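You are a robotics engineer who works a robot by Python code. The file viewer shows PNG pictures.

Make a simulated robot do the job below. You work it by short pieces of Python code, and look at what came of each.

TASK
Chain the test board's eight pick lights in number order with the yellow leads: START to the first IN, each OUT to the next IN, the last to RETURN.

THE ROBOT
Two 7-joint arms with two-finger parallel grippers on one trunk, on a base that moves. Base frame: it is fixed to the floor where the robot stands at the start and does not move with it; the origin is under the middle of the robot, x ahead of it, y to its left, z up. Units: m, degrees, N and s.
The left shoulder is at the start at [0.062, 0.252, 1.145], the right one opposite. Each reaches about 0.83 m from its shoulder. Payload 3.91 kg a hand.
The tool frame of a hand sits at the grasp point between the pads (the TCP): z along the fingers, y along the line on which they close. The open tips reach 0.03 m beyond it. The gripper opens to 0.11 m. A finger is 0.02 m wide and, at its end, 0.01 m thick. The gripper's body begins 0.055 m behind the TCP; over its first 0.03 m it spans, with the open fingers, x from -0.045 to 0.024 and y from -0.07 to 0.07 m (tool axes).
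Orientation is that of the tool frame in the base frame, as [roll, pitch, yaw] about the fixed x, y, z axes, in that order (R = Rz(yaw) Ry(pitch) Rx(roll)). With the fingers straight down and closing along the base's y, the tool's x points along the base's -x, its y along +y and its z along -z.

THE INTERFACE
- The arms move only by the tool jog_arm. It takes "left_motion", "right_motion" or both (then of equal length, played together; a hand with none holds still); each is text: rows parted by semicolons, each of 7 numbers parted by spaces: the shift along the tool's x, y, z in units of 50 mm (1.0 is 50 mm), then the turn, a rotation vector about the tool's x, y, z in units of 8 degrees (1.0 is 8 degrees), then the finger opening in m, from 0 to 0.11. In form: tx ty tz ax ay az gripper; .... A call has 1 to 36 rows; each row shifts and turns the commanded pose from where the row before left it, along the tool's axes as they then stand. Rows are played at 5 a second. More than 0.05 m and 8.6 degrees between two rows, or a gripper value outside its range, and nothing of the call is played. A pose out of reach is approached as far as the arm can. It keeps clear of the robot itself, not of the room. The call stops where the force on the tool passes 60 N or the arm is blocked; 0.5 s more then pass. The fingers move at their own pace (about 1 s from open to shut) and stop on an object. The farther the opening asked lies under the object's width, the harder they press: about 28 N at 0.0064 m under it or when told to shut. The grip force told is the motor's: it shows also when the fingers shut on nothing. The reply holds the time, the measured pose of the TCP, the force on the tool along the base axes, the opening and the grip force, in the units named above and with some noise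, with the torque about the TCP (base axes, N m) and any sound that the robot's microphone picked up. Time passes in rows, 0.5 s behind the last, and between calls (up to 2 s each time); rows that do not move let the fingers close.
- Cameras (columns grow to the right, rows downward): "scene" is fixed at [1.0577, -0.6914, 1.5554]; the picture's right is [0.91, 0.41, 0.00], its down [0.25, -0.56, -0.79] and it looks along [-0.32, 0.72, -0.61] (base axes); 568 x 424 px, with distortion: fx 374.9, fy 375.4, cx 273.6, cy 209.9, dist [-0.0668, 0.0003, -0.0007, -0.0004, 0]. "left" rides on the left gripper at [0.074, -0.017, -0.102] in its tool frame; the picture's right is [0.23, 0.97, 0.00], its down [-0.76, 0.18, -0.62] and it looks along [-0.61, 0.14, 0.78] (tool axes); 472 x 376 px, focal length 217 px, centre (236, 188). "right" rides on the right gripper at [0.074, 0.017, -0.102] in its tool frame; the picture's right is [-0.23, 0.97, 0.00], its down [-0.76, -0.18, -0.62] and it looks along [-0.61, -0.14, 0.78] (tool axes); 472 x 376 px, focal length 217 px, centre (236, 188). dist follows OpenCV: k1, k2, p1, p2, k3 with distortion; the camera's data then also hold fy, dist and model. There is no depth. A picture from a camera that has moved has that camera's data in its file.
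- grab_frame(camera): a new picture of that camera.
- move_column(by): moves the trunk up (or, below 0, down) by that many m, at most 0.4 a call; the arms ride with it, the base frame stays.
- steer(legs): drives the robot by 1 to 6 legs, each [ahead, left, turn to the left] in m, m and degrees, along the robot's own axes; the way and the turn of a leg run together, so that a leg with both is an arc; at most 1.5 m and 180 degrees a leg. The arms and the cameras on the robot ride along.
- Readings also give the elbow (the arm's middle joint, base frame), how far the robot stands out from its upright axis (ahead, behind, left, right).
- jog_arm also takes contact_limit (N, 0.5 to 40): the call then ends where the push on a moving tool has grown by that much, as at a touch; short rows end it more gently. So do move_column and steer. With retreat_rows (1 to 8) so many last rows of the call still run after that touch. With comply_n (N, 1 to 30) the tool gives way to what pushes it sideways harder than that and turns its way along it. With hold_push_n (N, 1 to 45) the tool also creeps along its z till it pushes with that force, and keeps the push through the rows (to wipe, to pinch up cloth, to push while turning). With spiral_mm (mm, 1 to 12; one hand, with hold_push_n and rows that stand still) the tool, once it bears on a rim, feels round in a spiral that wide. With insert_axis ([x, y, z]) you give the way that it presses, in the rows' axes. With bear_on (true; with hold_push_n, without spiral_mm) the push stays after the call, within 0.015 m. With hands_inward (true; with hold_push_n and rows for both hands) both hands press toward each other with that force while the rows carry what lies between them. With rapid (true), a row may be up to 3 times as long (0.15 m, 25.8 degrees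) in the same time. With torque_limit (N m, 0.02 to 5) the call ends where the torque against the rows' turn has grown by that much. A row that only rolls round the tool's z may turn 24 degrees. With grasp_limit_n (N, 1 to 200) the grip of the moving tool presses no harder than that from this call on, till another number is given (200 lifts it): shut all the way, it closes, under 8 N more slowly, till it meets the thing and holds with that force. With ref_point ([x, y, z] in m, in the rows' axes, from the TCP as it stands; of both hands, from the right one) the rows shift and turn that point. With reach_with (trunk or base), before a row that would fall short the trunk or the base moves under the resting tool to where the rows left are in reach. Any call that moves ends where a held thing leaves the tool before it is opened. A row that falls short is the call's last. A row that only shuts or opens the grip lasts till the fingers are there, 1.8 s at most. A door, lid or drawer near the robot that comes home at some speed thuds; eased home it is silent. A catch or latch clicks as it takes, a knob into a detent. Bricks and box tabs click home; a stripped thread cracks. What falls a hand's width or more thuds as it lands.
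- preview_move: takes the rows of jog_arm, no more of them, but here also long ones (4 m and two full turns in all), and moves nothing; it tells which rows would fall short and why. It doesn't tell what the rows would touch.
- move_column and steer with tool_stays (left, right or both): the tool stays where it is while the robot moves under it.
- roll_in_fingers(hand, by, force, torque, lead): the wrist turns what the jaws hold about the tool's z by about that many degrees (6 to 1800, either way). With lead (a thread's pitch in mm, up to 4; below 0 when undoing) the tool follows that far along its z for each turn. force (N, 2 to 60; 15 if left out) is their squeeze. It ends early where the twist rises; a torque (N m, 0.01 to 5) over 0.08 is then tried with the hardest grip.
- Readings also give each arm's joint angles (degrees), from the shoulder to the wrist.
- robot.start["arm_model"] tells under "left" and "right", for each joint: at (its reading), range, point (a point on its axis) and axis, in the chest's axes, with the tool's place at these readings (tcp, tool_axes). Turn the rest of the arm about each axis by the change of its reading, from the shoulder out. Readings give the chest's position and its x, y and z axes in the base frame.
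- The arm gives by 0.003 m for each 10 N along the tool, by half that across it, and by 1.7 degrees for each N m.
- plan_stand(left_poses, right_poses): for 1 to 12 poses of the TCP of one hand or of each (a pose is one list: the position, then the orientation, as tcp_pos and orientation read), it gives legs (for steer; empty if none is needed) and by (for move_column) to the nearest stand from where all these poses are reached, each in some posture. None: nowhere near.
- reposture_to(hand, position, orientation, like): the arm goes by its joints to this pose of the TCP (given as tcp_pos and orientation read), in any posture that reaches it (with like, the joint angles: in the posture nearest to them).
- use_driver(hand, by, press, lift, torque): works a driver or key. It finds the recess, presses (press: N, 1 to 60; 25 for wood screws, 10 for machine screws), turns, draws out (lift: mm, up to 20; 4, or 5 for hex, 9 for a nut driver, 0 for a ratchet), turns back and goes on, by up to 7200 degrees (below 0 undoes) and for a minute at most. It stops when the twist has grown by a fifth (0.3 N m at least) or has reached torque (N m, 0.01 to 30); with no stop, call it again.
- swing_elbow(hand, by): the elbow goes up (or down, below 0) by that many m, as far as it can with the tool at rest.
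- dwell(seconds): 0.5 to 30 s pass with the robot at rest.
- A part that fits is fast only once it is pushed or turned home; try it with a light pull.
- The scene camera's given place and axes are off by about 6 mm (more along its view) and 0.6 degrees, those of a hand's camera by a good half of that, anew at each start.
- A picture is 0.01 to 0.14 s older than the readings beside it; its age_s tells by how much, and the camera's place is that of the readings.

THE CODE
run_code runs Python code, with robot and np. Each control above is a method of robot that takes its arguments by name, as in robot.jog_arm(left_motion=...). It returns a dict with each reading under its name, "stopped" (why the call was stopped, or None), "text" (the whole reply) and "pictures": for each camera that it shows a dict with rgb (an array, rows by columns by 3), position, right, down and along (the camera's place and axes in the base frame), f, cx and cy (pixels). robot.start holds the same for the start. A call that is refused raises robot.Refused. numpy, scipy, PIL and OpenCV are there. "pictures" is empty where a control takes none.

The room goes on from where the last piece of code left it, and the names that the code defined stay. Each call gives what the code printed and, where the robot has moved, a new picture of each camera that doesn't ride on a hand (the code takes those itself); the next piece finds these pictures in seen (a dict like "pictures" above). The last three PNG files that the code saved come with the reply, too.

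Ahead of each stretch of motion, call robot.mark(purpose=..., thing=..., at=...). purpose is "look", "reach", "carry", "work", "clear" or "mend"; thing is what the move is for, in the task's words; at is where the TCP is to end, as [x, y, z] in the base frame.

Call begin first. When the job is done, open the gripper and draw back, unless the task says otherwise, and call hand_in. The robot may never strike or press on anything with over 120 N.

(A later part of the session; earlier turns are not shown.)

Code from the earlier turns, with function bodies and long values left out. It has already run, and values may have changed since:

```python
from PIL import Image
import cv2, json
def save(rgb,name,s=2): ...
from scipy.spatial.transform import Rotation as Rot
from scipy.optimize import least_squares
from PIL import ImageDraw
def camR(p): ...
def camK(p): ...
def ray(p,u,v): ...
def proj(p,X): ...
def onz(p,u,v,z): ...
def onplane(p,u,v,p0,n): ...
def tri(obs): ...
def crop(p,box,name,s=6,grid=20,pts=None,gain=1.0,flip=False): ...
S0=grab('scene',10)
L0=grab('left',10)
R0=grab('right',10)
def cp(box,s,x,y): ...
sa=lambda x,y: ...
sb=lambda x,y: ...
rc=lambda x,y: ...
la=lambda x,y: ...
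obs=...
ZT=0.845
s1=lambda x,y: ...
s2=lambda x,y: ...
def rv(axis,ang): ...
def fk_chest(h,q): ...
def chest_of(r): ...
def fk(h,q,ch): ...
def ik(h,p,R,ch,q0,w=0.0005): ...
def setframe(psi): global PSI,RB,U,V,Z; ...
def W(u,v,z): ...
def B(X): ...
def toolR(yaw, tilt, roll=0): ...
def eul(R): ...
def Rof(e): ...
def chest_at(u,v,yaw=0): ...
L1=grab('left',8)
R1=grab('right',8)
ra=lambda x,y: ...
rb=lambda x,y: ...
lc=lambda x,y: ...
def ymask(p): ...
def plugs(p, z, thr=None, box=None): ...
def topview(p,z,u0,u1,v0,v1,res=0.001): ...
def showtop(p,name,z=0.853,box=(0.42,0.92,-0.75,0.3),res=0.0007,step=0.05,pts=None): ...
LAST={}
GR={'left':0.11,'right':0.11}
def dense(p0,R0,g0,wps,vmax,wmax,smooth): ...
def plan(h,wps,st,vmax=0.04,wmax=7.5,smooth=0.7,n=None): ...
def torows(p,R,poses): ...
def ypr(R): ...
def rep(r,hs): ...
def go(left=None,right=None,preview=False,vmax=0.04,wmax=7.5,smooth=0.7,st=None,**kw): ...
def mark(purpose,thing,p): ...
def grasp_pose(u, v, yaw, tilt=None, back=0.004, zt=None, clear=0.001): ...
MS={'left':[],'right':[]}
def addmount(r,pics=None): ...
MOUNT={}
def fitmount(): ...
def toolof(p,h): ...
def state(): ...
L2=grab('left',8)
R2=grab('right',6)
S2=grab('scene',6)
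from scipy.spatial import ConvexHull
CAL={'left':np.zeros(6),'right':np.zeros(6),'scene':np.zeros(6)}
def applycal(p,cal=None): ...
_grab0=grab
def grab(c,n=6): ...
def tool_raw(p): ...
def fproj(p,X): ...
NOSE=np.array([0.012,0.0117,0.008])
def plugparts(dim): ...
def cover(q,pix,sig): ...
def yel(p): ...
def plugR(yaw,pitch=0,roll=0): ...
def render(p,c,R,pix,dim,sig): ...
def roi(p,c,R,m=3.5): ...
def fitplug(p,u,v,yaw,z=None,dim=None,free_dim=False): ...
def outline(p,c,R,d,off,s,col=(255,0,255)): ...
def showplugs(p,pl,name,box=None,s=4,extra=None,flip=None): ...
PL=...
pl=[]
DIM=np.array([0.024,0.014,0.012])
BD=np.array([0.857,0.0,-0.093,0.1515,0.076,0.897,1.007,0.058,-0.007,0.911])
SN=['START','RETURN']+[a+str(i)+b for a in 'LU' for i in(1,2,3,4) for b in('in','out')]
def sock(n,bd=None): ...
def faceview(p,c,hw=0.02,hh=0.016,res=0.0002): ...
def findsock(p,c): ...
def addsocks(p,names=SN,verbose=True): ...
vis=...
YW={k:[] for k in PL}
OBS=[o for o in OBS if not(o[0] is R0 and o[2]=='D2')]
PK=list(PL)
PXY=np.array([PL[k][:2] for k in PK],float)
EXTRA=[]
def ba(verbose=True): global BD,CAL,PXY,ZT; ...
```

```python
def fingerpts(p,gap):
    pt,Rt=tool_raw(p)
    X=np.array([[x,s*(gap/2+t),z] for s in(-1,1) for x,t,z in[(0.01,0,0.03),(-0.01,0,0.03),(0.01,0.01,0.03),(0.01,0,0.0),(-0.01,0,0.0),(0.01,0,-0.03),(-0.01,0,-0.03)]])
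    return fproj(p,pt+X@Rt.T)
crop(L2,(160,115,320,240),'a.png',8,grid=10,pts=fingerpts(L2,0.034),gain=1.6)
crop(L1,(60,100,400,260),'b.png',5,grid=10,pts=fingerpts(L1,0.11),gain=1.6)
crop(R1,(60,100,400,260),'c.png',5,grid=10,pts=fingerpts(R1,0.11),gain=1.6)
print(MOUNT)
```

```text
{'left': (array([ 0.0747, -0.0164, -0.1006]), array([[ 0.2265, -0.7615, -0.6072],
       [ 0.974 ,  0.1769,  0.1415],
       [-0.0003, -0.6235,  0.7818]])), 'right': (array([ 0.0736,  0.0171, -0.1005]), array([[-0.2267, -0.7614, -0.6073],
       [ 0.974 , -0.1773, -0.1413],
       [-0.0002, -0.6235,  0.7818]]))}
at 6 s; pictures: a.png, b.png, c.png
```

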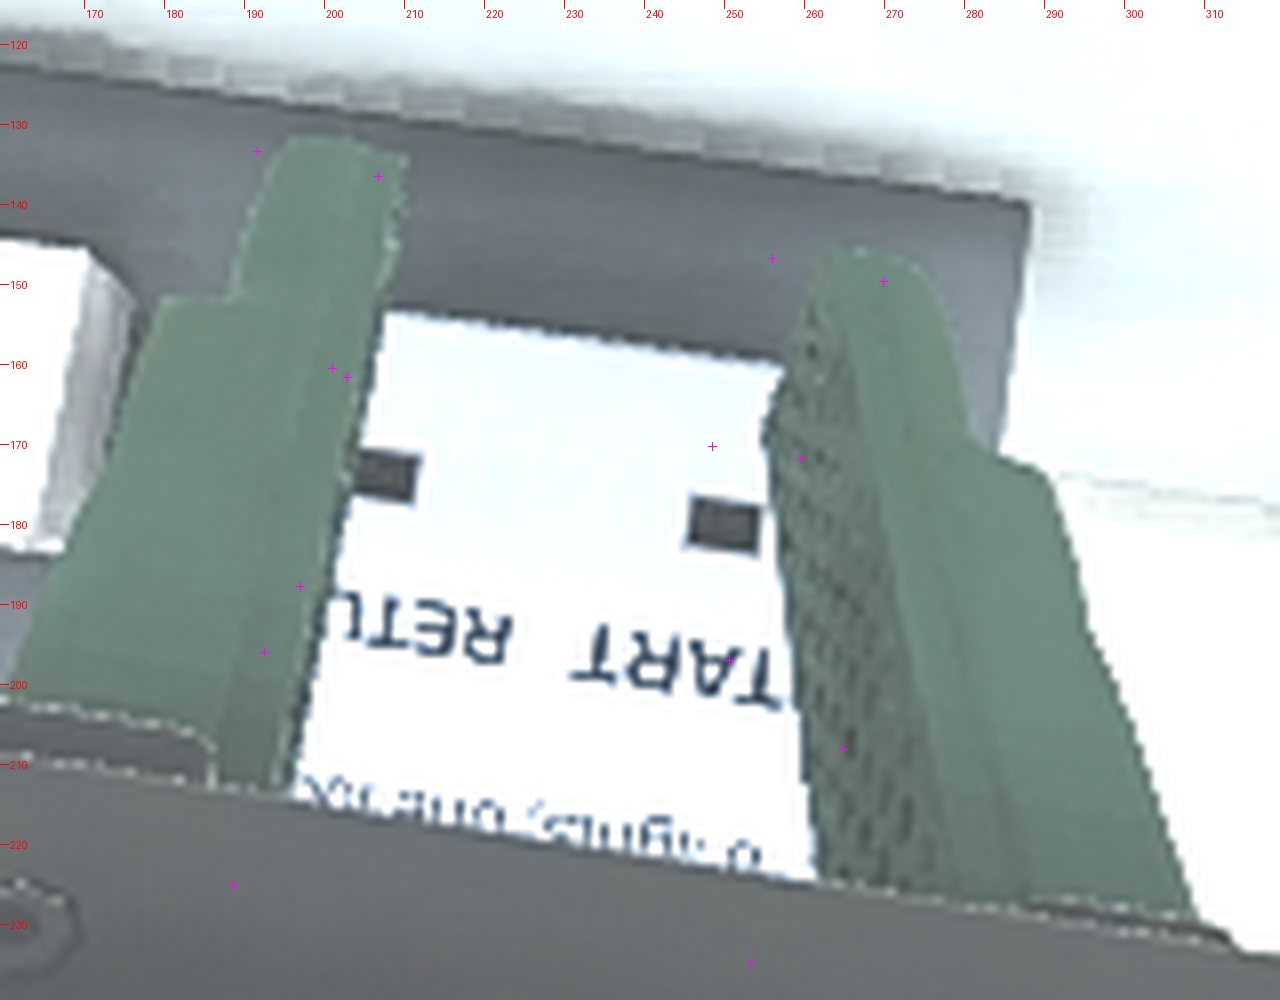

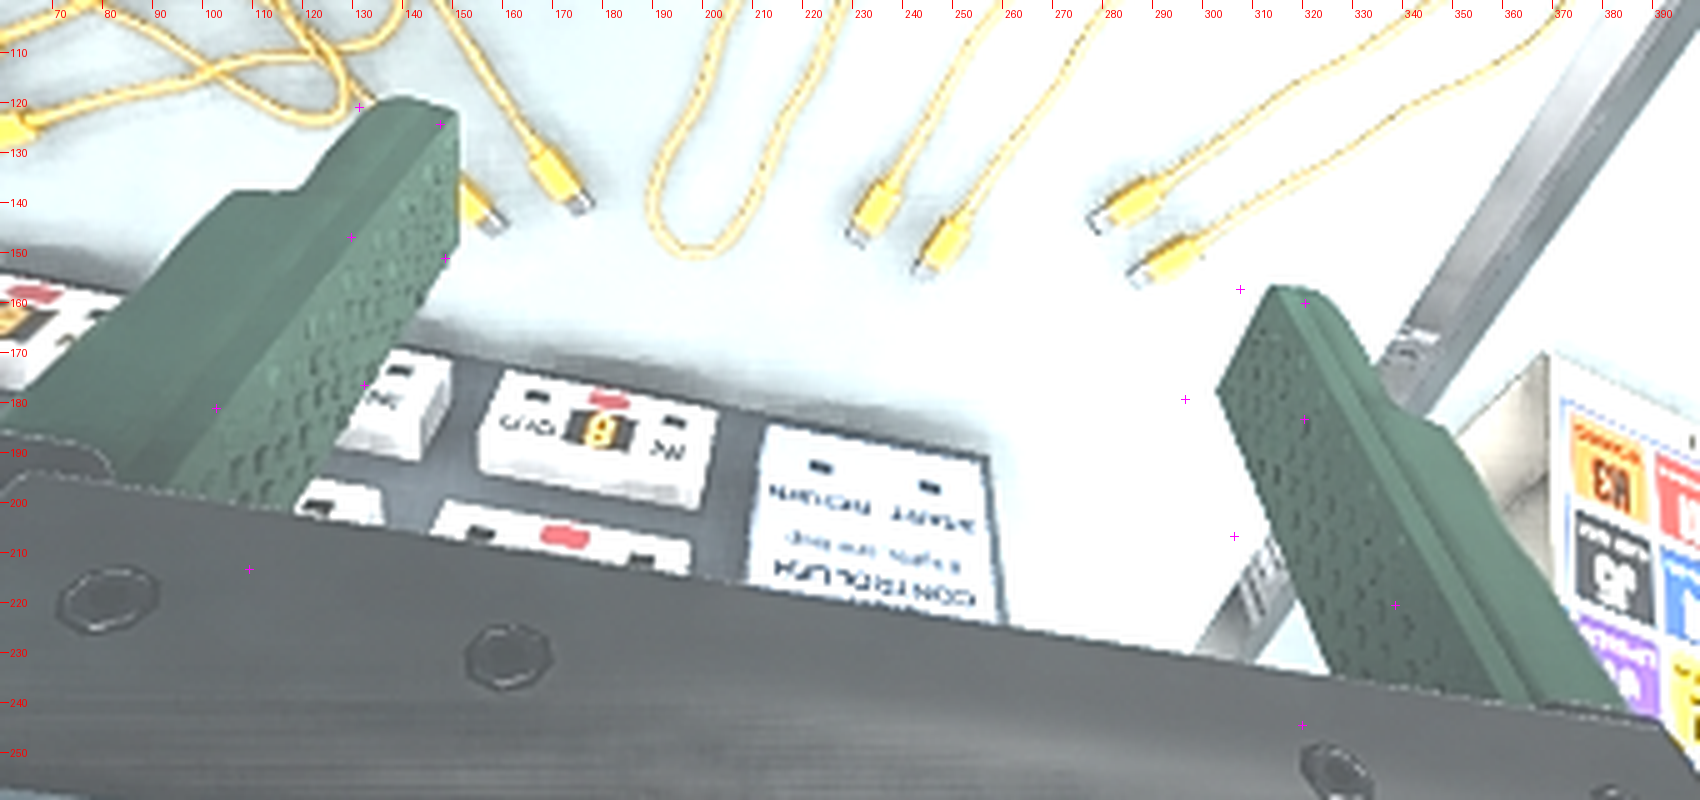

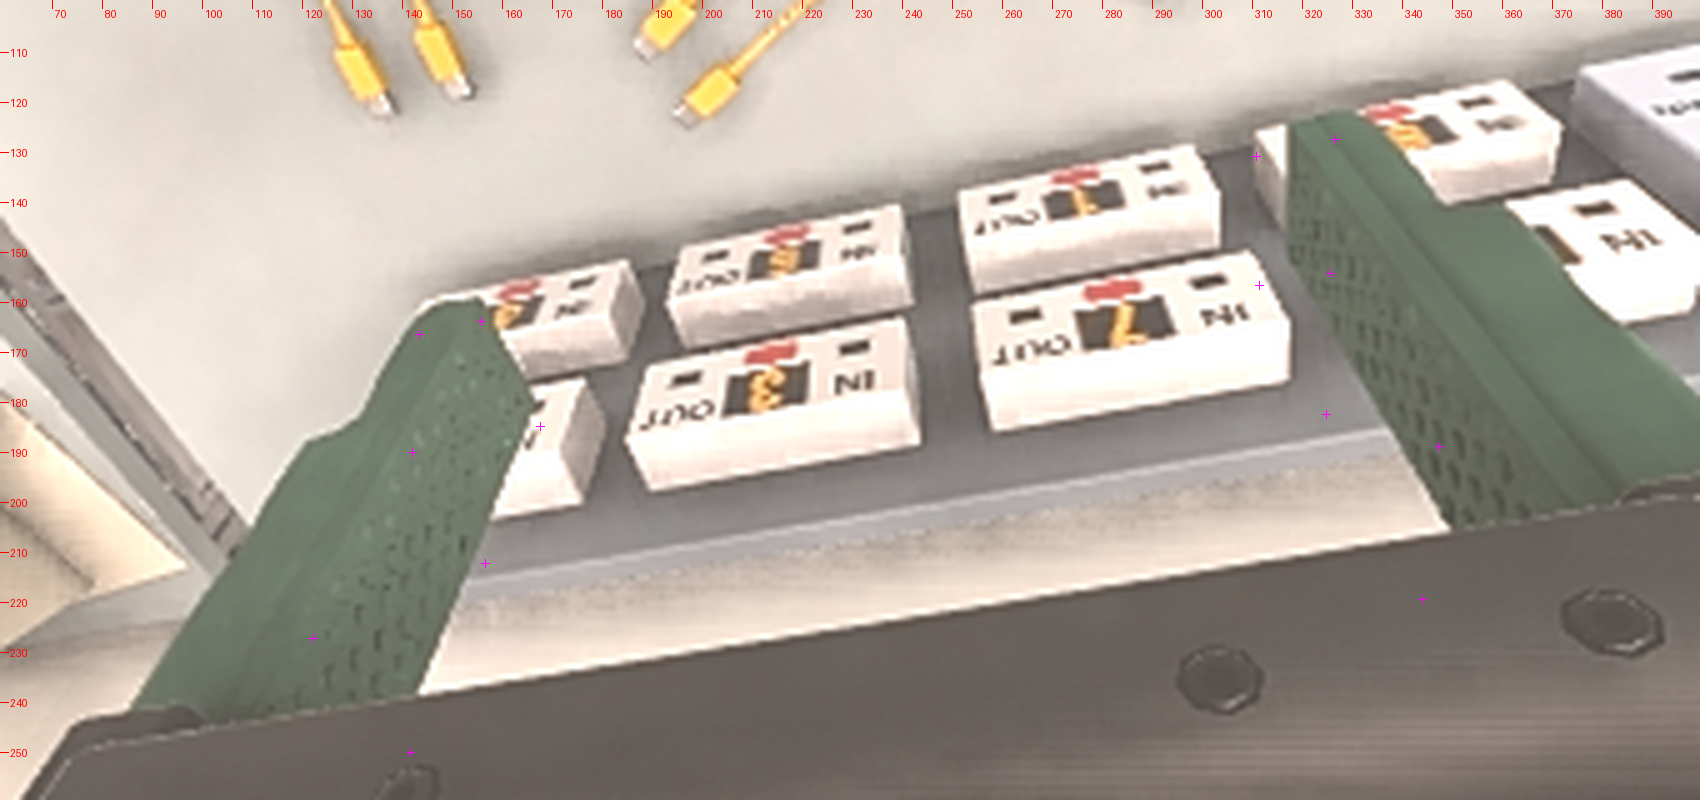

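```python
FO=[(L1,[0.01,-0.055,0.03],cp((60,100),5,457,112)),(L1,[-0.01,-0.055,0.03],cp((60,100),5,460,243)),(L1,[0.01,0.055,0.03],cp((60,100),5,1272,286)),(L1,[-0.01,0.055,0.03],cp((60,100),5,1216,390)),
(R1,[0.01,-0.055,0.03],cp((60,100),5,477,299)),(R1,[-0.01,-0.055,0.03],cp((60,100),5,534,402)),(R1,[0.01,0.055,0.03],cp((60,100),5,1288,124)),(R1,[-0.01,0.055,0.03],cp((60,100),5,1287,255)),
(L2,[0.01,-0.0171,0.03],cp((160,115),8,405,160)),(L2,[0.01,0.0171,0.03],cp((160,115),8,822,250)),(L2,[-0.01,0.0171,0.03],cp((160,115),8,762,430))]
def fres(cal,bd,zt):
    o=[]
    for p,x,q in FO:
        pt,Rt=tool_raw(p);o.append((fproj(p,pt+Rt@np.array(x))[0]-q)/1.0)
    return np.concatenate(o)
EXTRA=[fres]
ba();print(fres(0,0,0).reshape(-1,2).round(1).tolist())
for k in ['B1','B2']:print(k,PXY[PK.index(k)],fitplug(L2,*PL[k]))
```

```text
left [ 1.8  1.1 -0.7] [-0.59 -0.32  0.01]
right [ 0.6 -0.5 -3.4] [-0.42  0.03  0.09]
scene [ 4.2  0.8 -0.3] [-0.19  0.19 -0.14]
BD [ 0.857  -0.0039 -0.0952  0.1496  0.0758  0.9074  1.0171  0.0544 -0.0092  0.9225] ZT 0.8415
sd [0.3 0.4 0.6 1.1 0.8 1.3 0.6 0.5 0.8 1.5 1.2 1.2 3.2 3.1 2.7 2.7 2.8 3.  0.6 1.9 0.4 0.2 0.4 0.4 0.6 0.5 0.8 0.5 0.4]
rms px 0.252
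[('left', 'L2out', [0.9, -0.1])]
[[0.0, -0.0], [-0.0, 1.3], [-0.8, -0.6], [-1.3, 1.1], [1.3, -0.6], [1.7, 0.8], [-1.7, 0.4], [-1.4, 1.2], [0.6, 0.0], [-1.2, -0.6], [-1.8, 0.9]]
B1 [0.7444 0.0345] (array([  0.7445,   0.0345, -17.5452]), 0.147)
B2 [ 0.7312 -0.0075] (array([  0.7312,  -0.0075, -16.5324]), 0.178)
at 6 s; pictures: none, as the robot has not moved
```

```python
pg,Rg=grasp_pose(0.7444,0.0345,-17,back=0.005,clear=0.0)
mark('reach','yellow lead, plug for START',pg)
r=go(left=[(pg+Z*0.03-Rg[:,2]*0.01,Rg,0.034),(pg+Z*0.005,Rg,0.034,0.02)])
addmount(r);fitmount()
L3=grab('left',6);S3=grab('scene',4)
print(fitplug(L3,0.7444,0.0345,-17),fitplug(L3,0.7312,-0.0075,-17))
print(B(state()['left'][0]-pg))
crop(L3,(100,60,400,240),'a.png',5,flip=True,grid=0);crop(S3,(200,110,340,220),'b.png',8,gain=1.3)
```

```text
t 7.3 stopped None
  left [0.728  0.042  0.8727] [-16.9  45.2  -0.1] F [-0.2 -0.2  0.5] T [-0.01  0.01 -0.02] gap 0.0345 0.0 q [103, 68, -101, 125, 29, -46, 66] elb [0.43 0.32 1.1 ]
  >> ["left joints allow a turn about the tool's z of: [270.0, -120.0]"]
(array([  0.7443,   0.0355, -17.3796]), 0.154) (array([  0.7303,  -0.0068, -18.966 ]), 0.16)
[0.0003 0.0011 0.0039]
at 7 s; pictures: scene, a.png, b.png
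```

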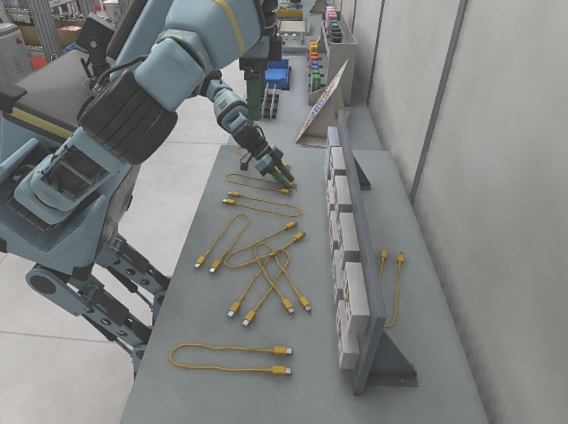

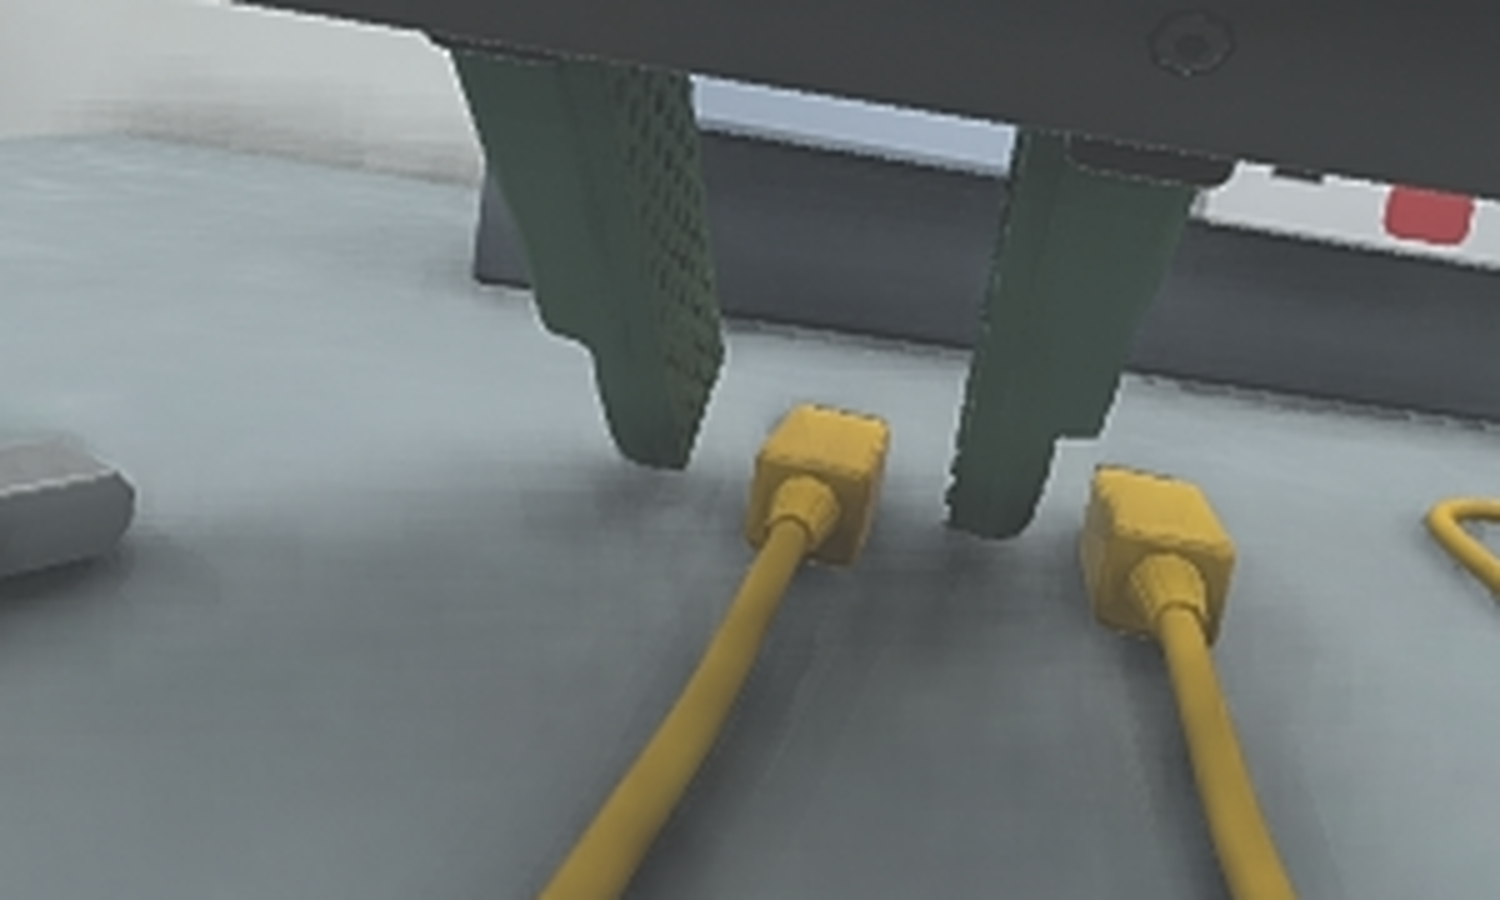

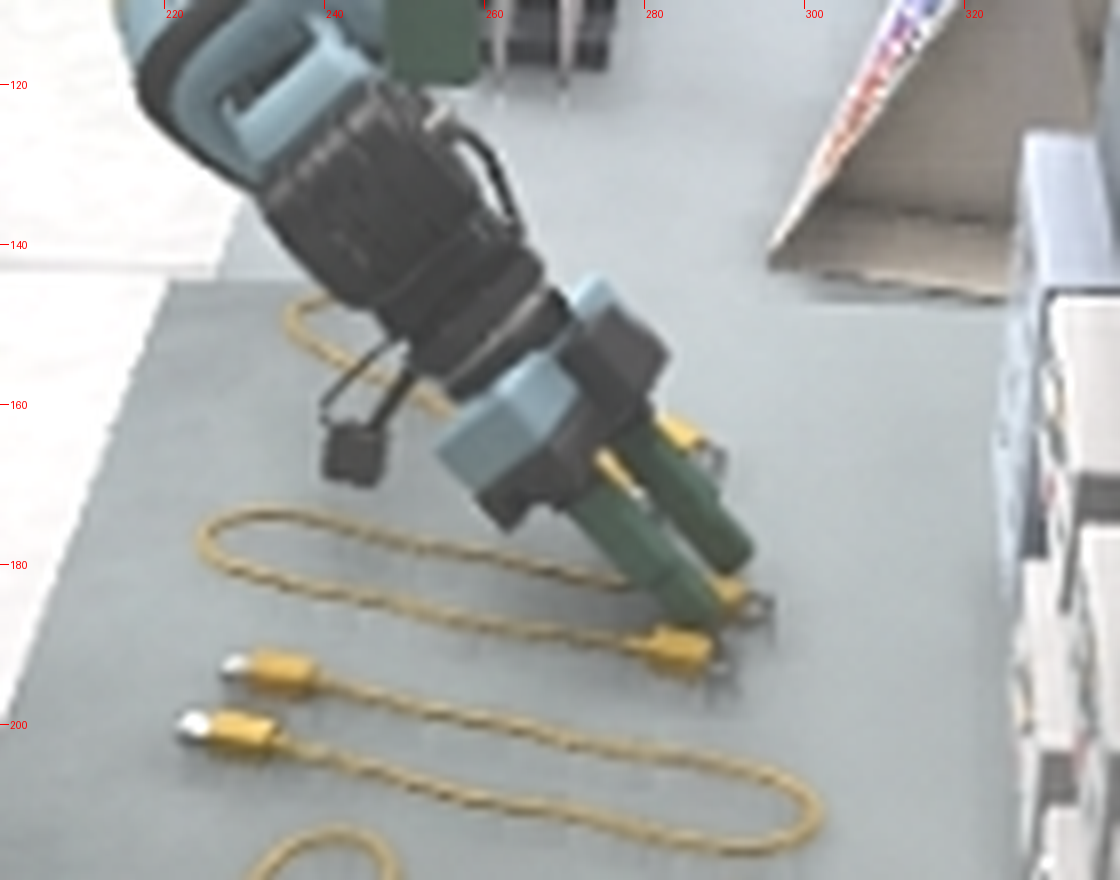

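```python
for k in ['B1','B2']:
    x,e=fitplug(L3,*PXY[PK.index(k)],-17,free_dim=True);print(x,e)
    OBS.append((L3,'p',k,fproj(L3,W(x[0],x[1],ZT+x[5]/2000))[0],0.5))
def step(h,d,n,g=None,st=None,extra=None,**kw):
    # straight move by d (base axes) in n equal rows; extra: list of (d,g) rows
    st=st or state();p,R=st[h];g=GR[h] if g is None else g
    poses=[(p+np.array(d)*(i+1)/n,R,g) for i in range(n)]
    for dd,gg in extra or []:poses.append((poses[-1][0]+dd,R,gg))
    r=robot.jog_arm(**{h+'_motion':'; '.join(torows(p,R,poses))},**kw);GR[h]=poses[-1][2];LAST['r']=r;rep(r,[h]);return r
r=step('left',-Z*0.008,8,contact_limit=3)
addmount(r);fitmount()
p,R=state()['left'];print('corner',B(p+R@[0.01,0,0.03]))
```

```text
[  0.7431   0.0357 -17.0667  27.1379  14.0925  12.3963] 0.13
[  0.7286  -0.0056 -18.9543  25.7678  13.8935  12.9972] 0.117
t 9.6 stopped stopped in row 8 (left hand): the force on the tool changed by as much as was asked; the commanded pose now lies on the row's line, as far along as the tool got
  left [0.7277 0.0423 0.8681] [-16.9  45.2  -0.1] F [-0.4  0.  -0.3] T [ 0.01 -0.   -0.03] gap 0.0345 0.3 q [102, 68, -101, 124, 28, -46, 66] elb [0.43 0.32 1.1 ]
  >> ["left joints allow a turn about the tool's z of: [270.0, -200.0]", "stopped in row 8 (left hand): the force on the tool changed by as much as was asked; the commanded pose now lies on the row's line, as far along as the tool got"]
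corner [0.7407 0.0371 0.8411]
at 10 s; pictures: scene
```

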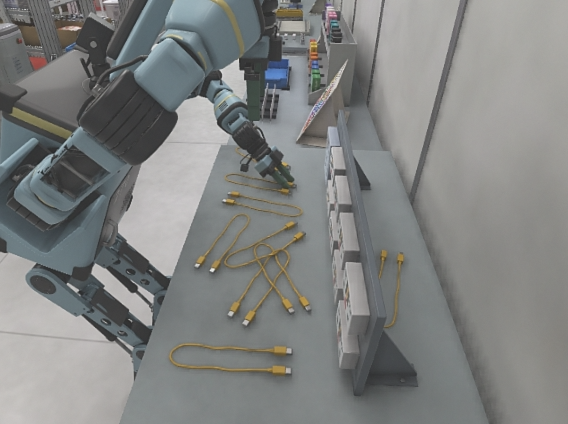

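```python
r=step('left',Z*0.0003,1,g=0.0)
addmount(r);fitmount()
L4=grab('left',6)
p,R=state()['left'];print('corner',B(p+R@[0.01,0,0.03]))
crop(L4,(170,80,300,220),'a.png',7,flip=True,grid=0,gain=1.3)
```

```text
t 10.2 stopped None
  left [0.7269 0.0402 0.8685] [-16.9  45.2  -0.1] F [1.1 0.3 0.4] T [0.04 0.02 0.01] gap 0.014 27.8 q [102, 68, -101, 124, 29, -46, 66] elb [0.43 0.32 1.1 ]
  >> ["left joints allow a turn about the tool's z of: [270.0, -200.0]"]
corner [0.7407 0.0376 0.8405]
at 10 s; pictures: scene, a.png
```

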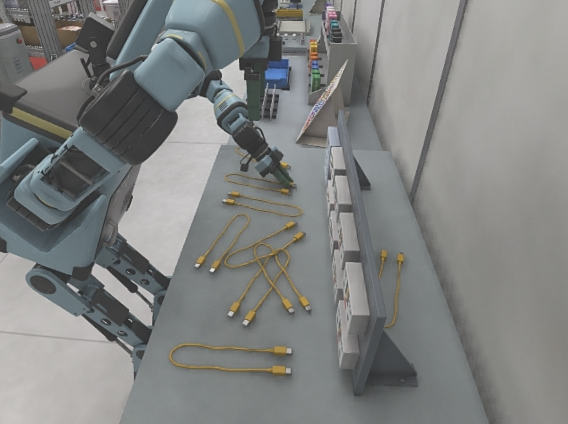

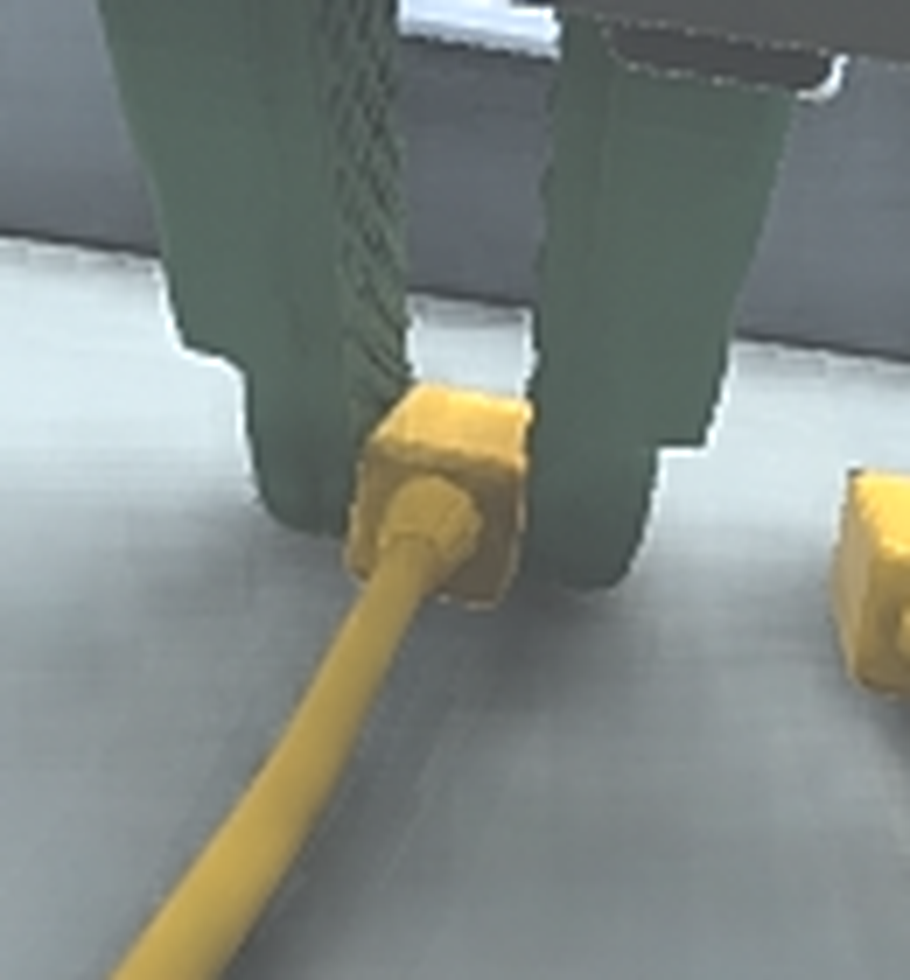

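```python
print(np.array([m[0] for m in MS['left']]))
print(np.array([m[0] for m in MS['right']]))
# sharper plug edges: use yellowness as a linear mix, for any background
def yel(p):
    if 'Y2' not in p:
        a=cv2.GaussianBlur(np.asarray(p['rgb'],np.float32),(0,0),0.4);y=(a[...,0]-a[...,2])/(a.sum(2)+30)
        bg,hi={'left':(-0.01,0.17),'right':(0.05,0.24),'scene':(-0.01,0.19)}[p['cam']]
        p['Y2']=np.clip((y-bg)/(hi-bg),0,1)
    return p['Y2']
crop({'rgb':np.dstack([yel(L4)*255]*3)},(150,80,280,220),'a.png',7,flip=True,grid=0)
for p in [L2,L3,L4]:
    for k in ['B1','B2','A2']:
        if k=='A2' and p is not L2: continue
        print(k,fitplug(p,*PXY[PK.index(k)],PL[k][2]-5,free_dim=True))
```

```text
[[ 0.074  -0.0146 -0.1003]
 [ 0.0762 -0.0164 -0.1006]
 [ 0.0739 -0.0182 -0.1008]
 [ 0.0749 -0.0182 -0.1028]
 [ 0.0739 -0.0184 -0.1024]
 [ 0.0749 -0.0154 -0.1017]]
[[ 0.0747  0.0173 -0.1008]
 [ 0.073   0.017  -0.1003]
 [ 0.073   0.0169 -0.1003]
 [ 0.0726  0.017  -0.1015]
 [ 0.0726  0.017  -0.1014]
 [ 0.0726  0.017  -0.1015]]
B1 (array([  0.7442,   0.0345, -16.9238,  27.55  ,  14.486 ,  12.2557]), 0.072)
B2 (array([  0.7308,  -0.0074, -17.6589,  27.3968,  15.0442,  12.5676]), 0.088)
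A2 (array([  0.6944,   0.1276, -38.3941,  25.4003,  14.3005,  13.3308]), 0.06)
B1 (array([  0.7432,   0.0357, -17.0458,  27.2504,  14.0837,  12.3506]), 0.117)
B2 (array([  0.7286,  -0.0057, -18.9684,  25.8344,  13.8704,  12.9707]), 0.098)
B1 (array([  0.7432,   0.0376, -15.5271,  25.1163,  13.5858,  12.7111]), 0.174)
B2 (array([  0.7289,  -0.0056, -18.9893,  25.7335,  14.0847,  12.917 ]), 0.084)
at 10 s; pictures: a.png
```

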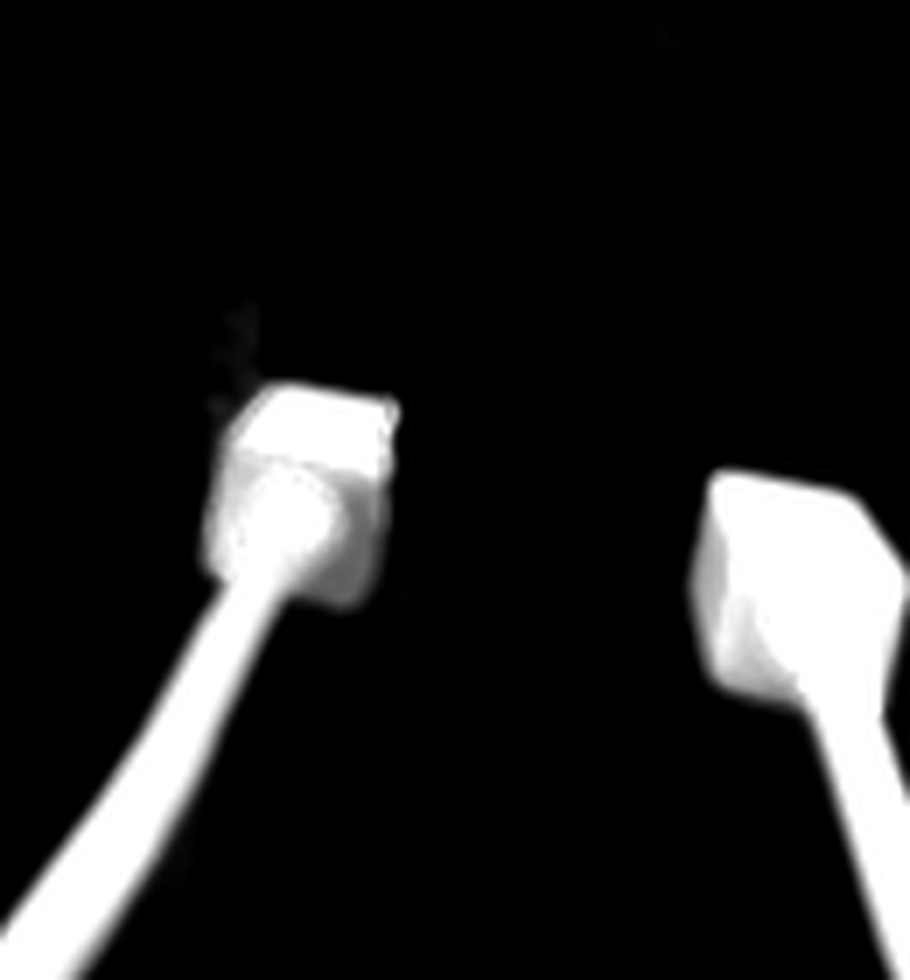

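```python
MOUNT={'left':(np.array([0.074,-0.017,-0.1015]),MOUNT['left'][1]),'right':(np.array([0.074,0.017,-0.1015]),MOUNT['right'][1])}
def yel(p):
    if 'Y3' not in p:
        a=cv2.GaussianBlur(np.asarray(p['rgb'],np.float32),(0,0),0.4);d=a[...,0]-a[...,2];y=d/(a.sum(2)+30)
        m=(y>{'left':0.04,'right':0.115,'scene':0.07}[p['cam']]).astype(np.uint8)
        k=cv2.getStructuringElement(cv2.MORPH_ELLIPSE,(5,5));k3=cv2.getStructuringElement(cv2.MORPH_ELLIPSE,(3,3))
        inn=cv2.erode(m,k).astype(np.float32);out=1-cv2.dilate(m,k).astype(np.float32)
        G=lambda x,s:cv2.GaussianBlur(x,(0,0),s)
        fg=(G(d*inn,1.2)+0.003*cv2.dilate(d,k))/(G(inn,1.2)+0.003);bg=G(d*out,2)/(G(out,2)+1e-6)
        al=np.clip((d-bg)/np.maximum(fg-bg,12),0,1);al[inn>0]=1;al[out>0]=0
        p['Y3']=al
    return p['Y3']
crop({'rgb':np.dstack([yel(L4)*255]*3)},(150,80,280,220),'a.png',7,flip=True,grid=0)
for p in [L2,L3,L4]:
    for k in ['B1','B2','A2','A1']:
        if k[0]=='A' and p is not L2: continue
        print(k,fitplug(p,*PXY[PK.index(k)],PL[k][2]-5,free_dim=True))
```

```text
B1 (array([  0.7429,   0.0347, -17.2129,  24.6048,  13.9922,  13.3901]), 0.067)
B2 (array([  0.7295,  -0.007 , -17.3867,  23.9052,  14.5567,  13.8561]), 0.062)
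A2 (array([  0.6942,   0.1275, -39.2447,  25.026 ,  14.2158,  13.2436]), 0.061)
A1 (array([  0.722 ,   0.161 , -39.3077,  25.2335,  13.6681,  13.2748]), 0.064)
B1 (array([  0.7405,   0.0361, -17.2653,  25.3263,  14.249 ,  13.041 ]), 0.063)
B2 (array([  0.7278,  -0.005 , -18.1149,  24.9835,  14.1018,  13.1303]), 0.067)
B1 (array([  0.7402,   0.0379, -16.0127,  24.828 ,  13.9577,  13.2279]), 0.107)
B2 (array([  0.7276,  -0.0049, -18.2849,  24.8224,  14.1146,  13.1968]), 0.059)
at 10 s; pictures: a.png
```

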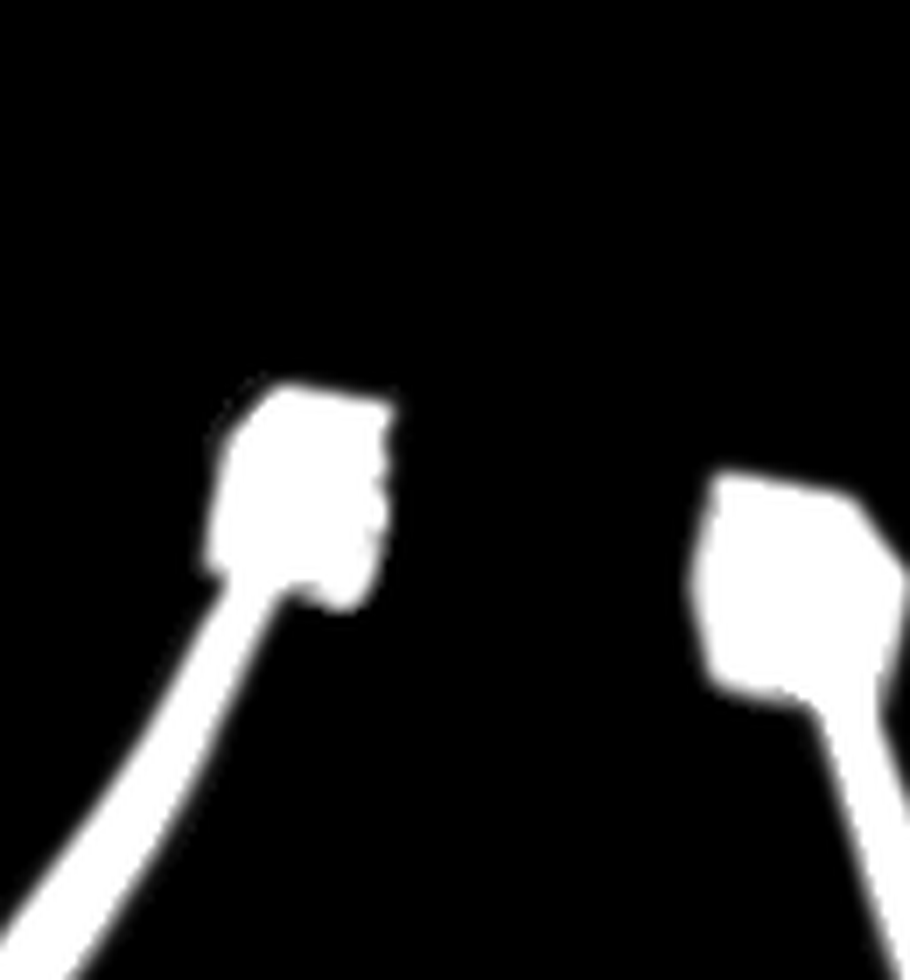

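```python
DIM=np.array([0.025,0.0142,0.0132])
YAW={'A1':-39,'A2':-39,'B1':-17,'B2':-18,'C1':166,'C2':166,'D1':-107,'D2':-107,'E1':40,'E2':49,'F1':-110,'F2':-113,'G1':-59,'G2':-61,'H1':-1,'H2':-1}
N=[]
for o in OBS:
    p,kind,k=o[:3]
    if kind=='p' and not(p is S0 and o[4]==0.5):
        x,e=fitplug(p,*PXY[PK.index(k)],YAW[k])
        if e>0.16:print('drop',p['cam'],k,e);continue
        o=(p,kind,k,fproj(p,W(x[0],x[1],ZT+DIM[2]/2))[0],o[4])
    N.append(o)
OBS=N
EXTRA=[fres,lambda cal,bd,zt:(zt-0.8405)/0.0005]
ba()
for p in [L2,L3,L4]:applycal(p)
for p in [L2,L3,L4]:print([fitplug(p,*PXY[PK.index(k)],YAW[k]) for k in['B1','B2']])
def inhand_from_table(p,u,v,yaw):
    pt,Rt=tool_raw(p);yw=ypr(Rt)[0]
    x,e=fitplug(p,u,v,yaw);c=W(x[0],x[1],ZT+DIM[2]/2)
    ct=Rt.T@(c-pt);print('plug in tool',ct,'yaw',x[2],yw,e)
    d=plugR(yw)[:,0];y=Rt[:,1];d=d-y*(d@y);d/=np.linalg.norm(d);Rp=np.c_[d,y,np.cross(d,y)]
    return ct,Rt.T@Rp
IH=inhand_from_table(L4,0.7405,0.0376,-17);print(IH)
```

```text
drop scene C2 0.19
left [ 2.6  0.2 -0.5] [-0.67 -0.38  0.05]
right [ 0.6 -0.6 -3.2] [-0.41  0.01  0.1 ]
scene [ 0.6  2.  -1.3] [-0.17  0.43 -0.19]
BD [ 0.8572 -0.0049 -0.0951  0.1498  0.0759  0.9067  1.0165  0.0546 -0.0092  0.9219] ZT 0.8398
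sd [0.3 0.4 0.6 1.  0.8 1.2 0.7 0.5 0.8 1.5 1.2 1.2 3.2 3.2 2.8 2.8 2.8 3.2 0.6 1.8 0.5 0.3 0.3 0.4 0.6 0.5 0.8 0.5 0.4]
rms px 0.257
[('left', 'L2out', [0.8, -0.1]), ('left', 'C1', [0.7, -0.7]), ('left', 'E1', [0.8, -0.1])]
[(array([  0.7449,   0.0349, -17.1946]), 0.066), (array([  0.7317,  -0.0073, -17.5701]), 0.073)]
[(array([  0.7429,   0.0362, -17.4937]), 0.072), (array([  0.7301,  -0.0058, -18.1052]), 0.072)]
[(array([  0.7434,   0.0378, -16.0791]), 0.109), (array([  0.7303,  -0.0058, -18.2244]), 0.068)]
plug in tool [0.0034 0.0008 0.0277] yaw -16.081111500075103 -16.9 0.109
(array([0.0034, 0.0008, 0.0277]), array([[-0.7035, -0.    , -0.7107],
       [ 0.    ,  1.    ,  0.    ],
       [ 0.7107,  0.    , -0.7035]]))
at 10 s; pictures: none, as the robot has not moved
```

```python
TIP=DIM[0]/2+NOSE[0]
def boardR(): return plugR(np.degrees(BD[1]))
def tool_for(tip,Rp,ih):
    Rt=Rp@ih[1].T;c=tip-Rp[:,0]*TIP;return c-Rt@ih[0],Rt
def tip_of(pose,ih):
    p,R=pose;Rp=R@ih[1];return p+R@ih[0]+Rp[:,0]*TIP,Rp
Nn=boardR()[:,0]
pi_,Ri=tool_for(sock('START')-Nn*0.02,boardR(),IH)
st=state();p0,R0_=st['left']
mark('carry','yellow lead, plug to START',tool_for(sock('START')+Nn*0.012,boardR(),IH)[0])
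r=go(left=[(p0+Z*0.035,R0_,0.0,0.025),(pi_-Nn*0.025,Ri,0.0,0.03),(pi_,Ri,0.0,0.015)],st=st)
L5=grab('left',8);S5=grab('scene',4)
addsocks(L5)
pose=tool_raw(L5);tip,Rp=tip_of(pose,IH);print(B(tip-sock('START')),ypr(pose[1]))
s=sock('START');cs=[s+a*0.0068*V+b*0.005*Z for a in(-1,1) for b in(-1,1)]
showplugs(L5,[(tip-Rp[:,0]*TIP,Rp)],'a.png',box=(130,90,300,230),s=8,extra=fproj(L5,np.array(cs)))
crop(L5,(0,0,472,260),'b.png',3,flip=True,grid=0);crop(S5,(200,100,360,230),'c.png',8,gain=1.3)
```

```text
t 12.2 stopped None
  left [0.7974 0.0531 0.945 ] [-0.6 45.3  0.1] F [ 0.3  0.1 -0.8] T [ 0.03 -0.   -0.01] gap 0.014 27.5 q [110, 59, -94, 116, 40, -62, 71] elb [0.47 0.29 1.12]
  >> ["left joints allow a turn about the tool's z of: [270.0, -110.0]"]
left RETURN [ 0.   2.1 -0.4] [13.6  9.6]
left L1in [ 0.   3.5 -0.9] [13.6  9.6]
[-0.0189 -0.0008  0.0007] [-0.5 45.4 -0.1]
at 12 s; pictures: scene, a.png, b.png, c.png
```

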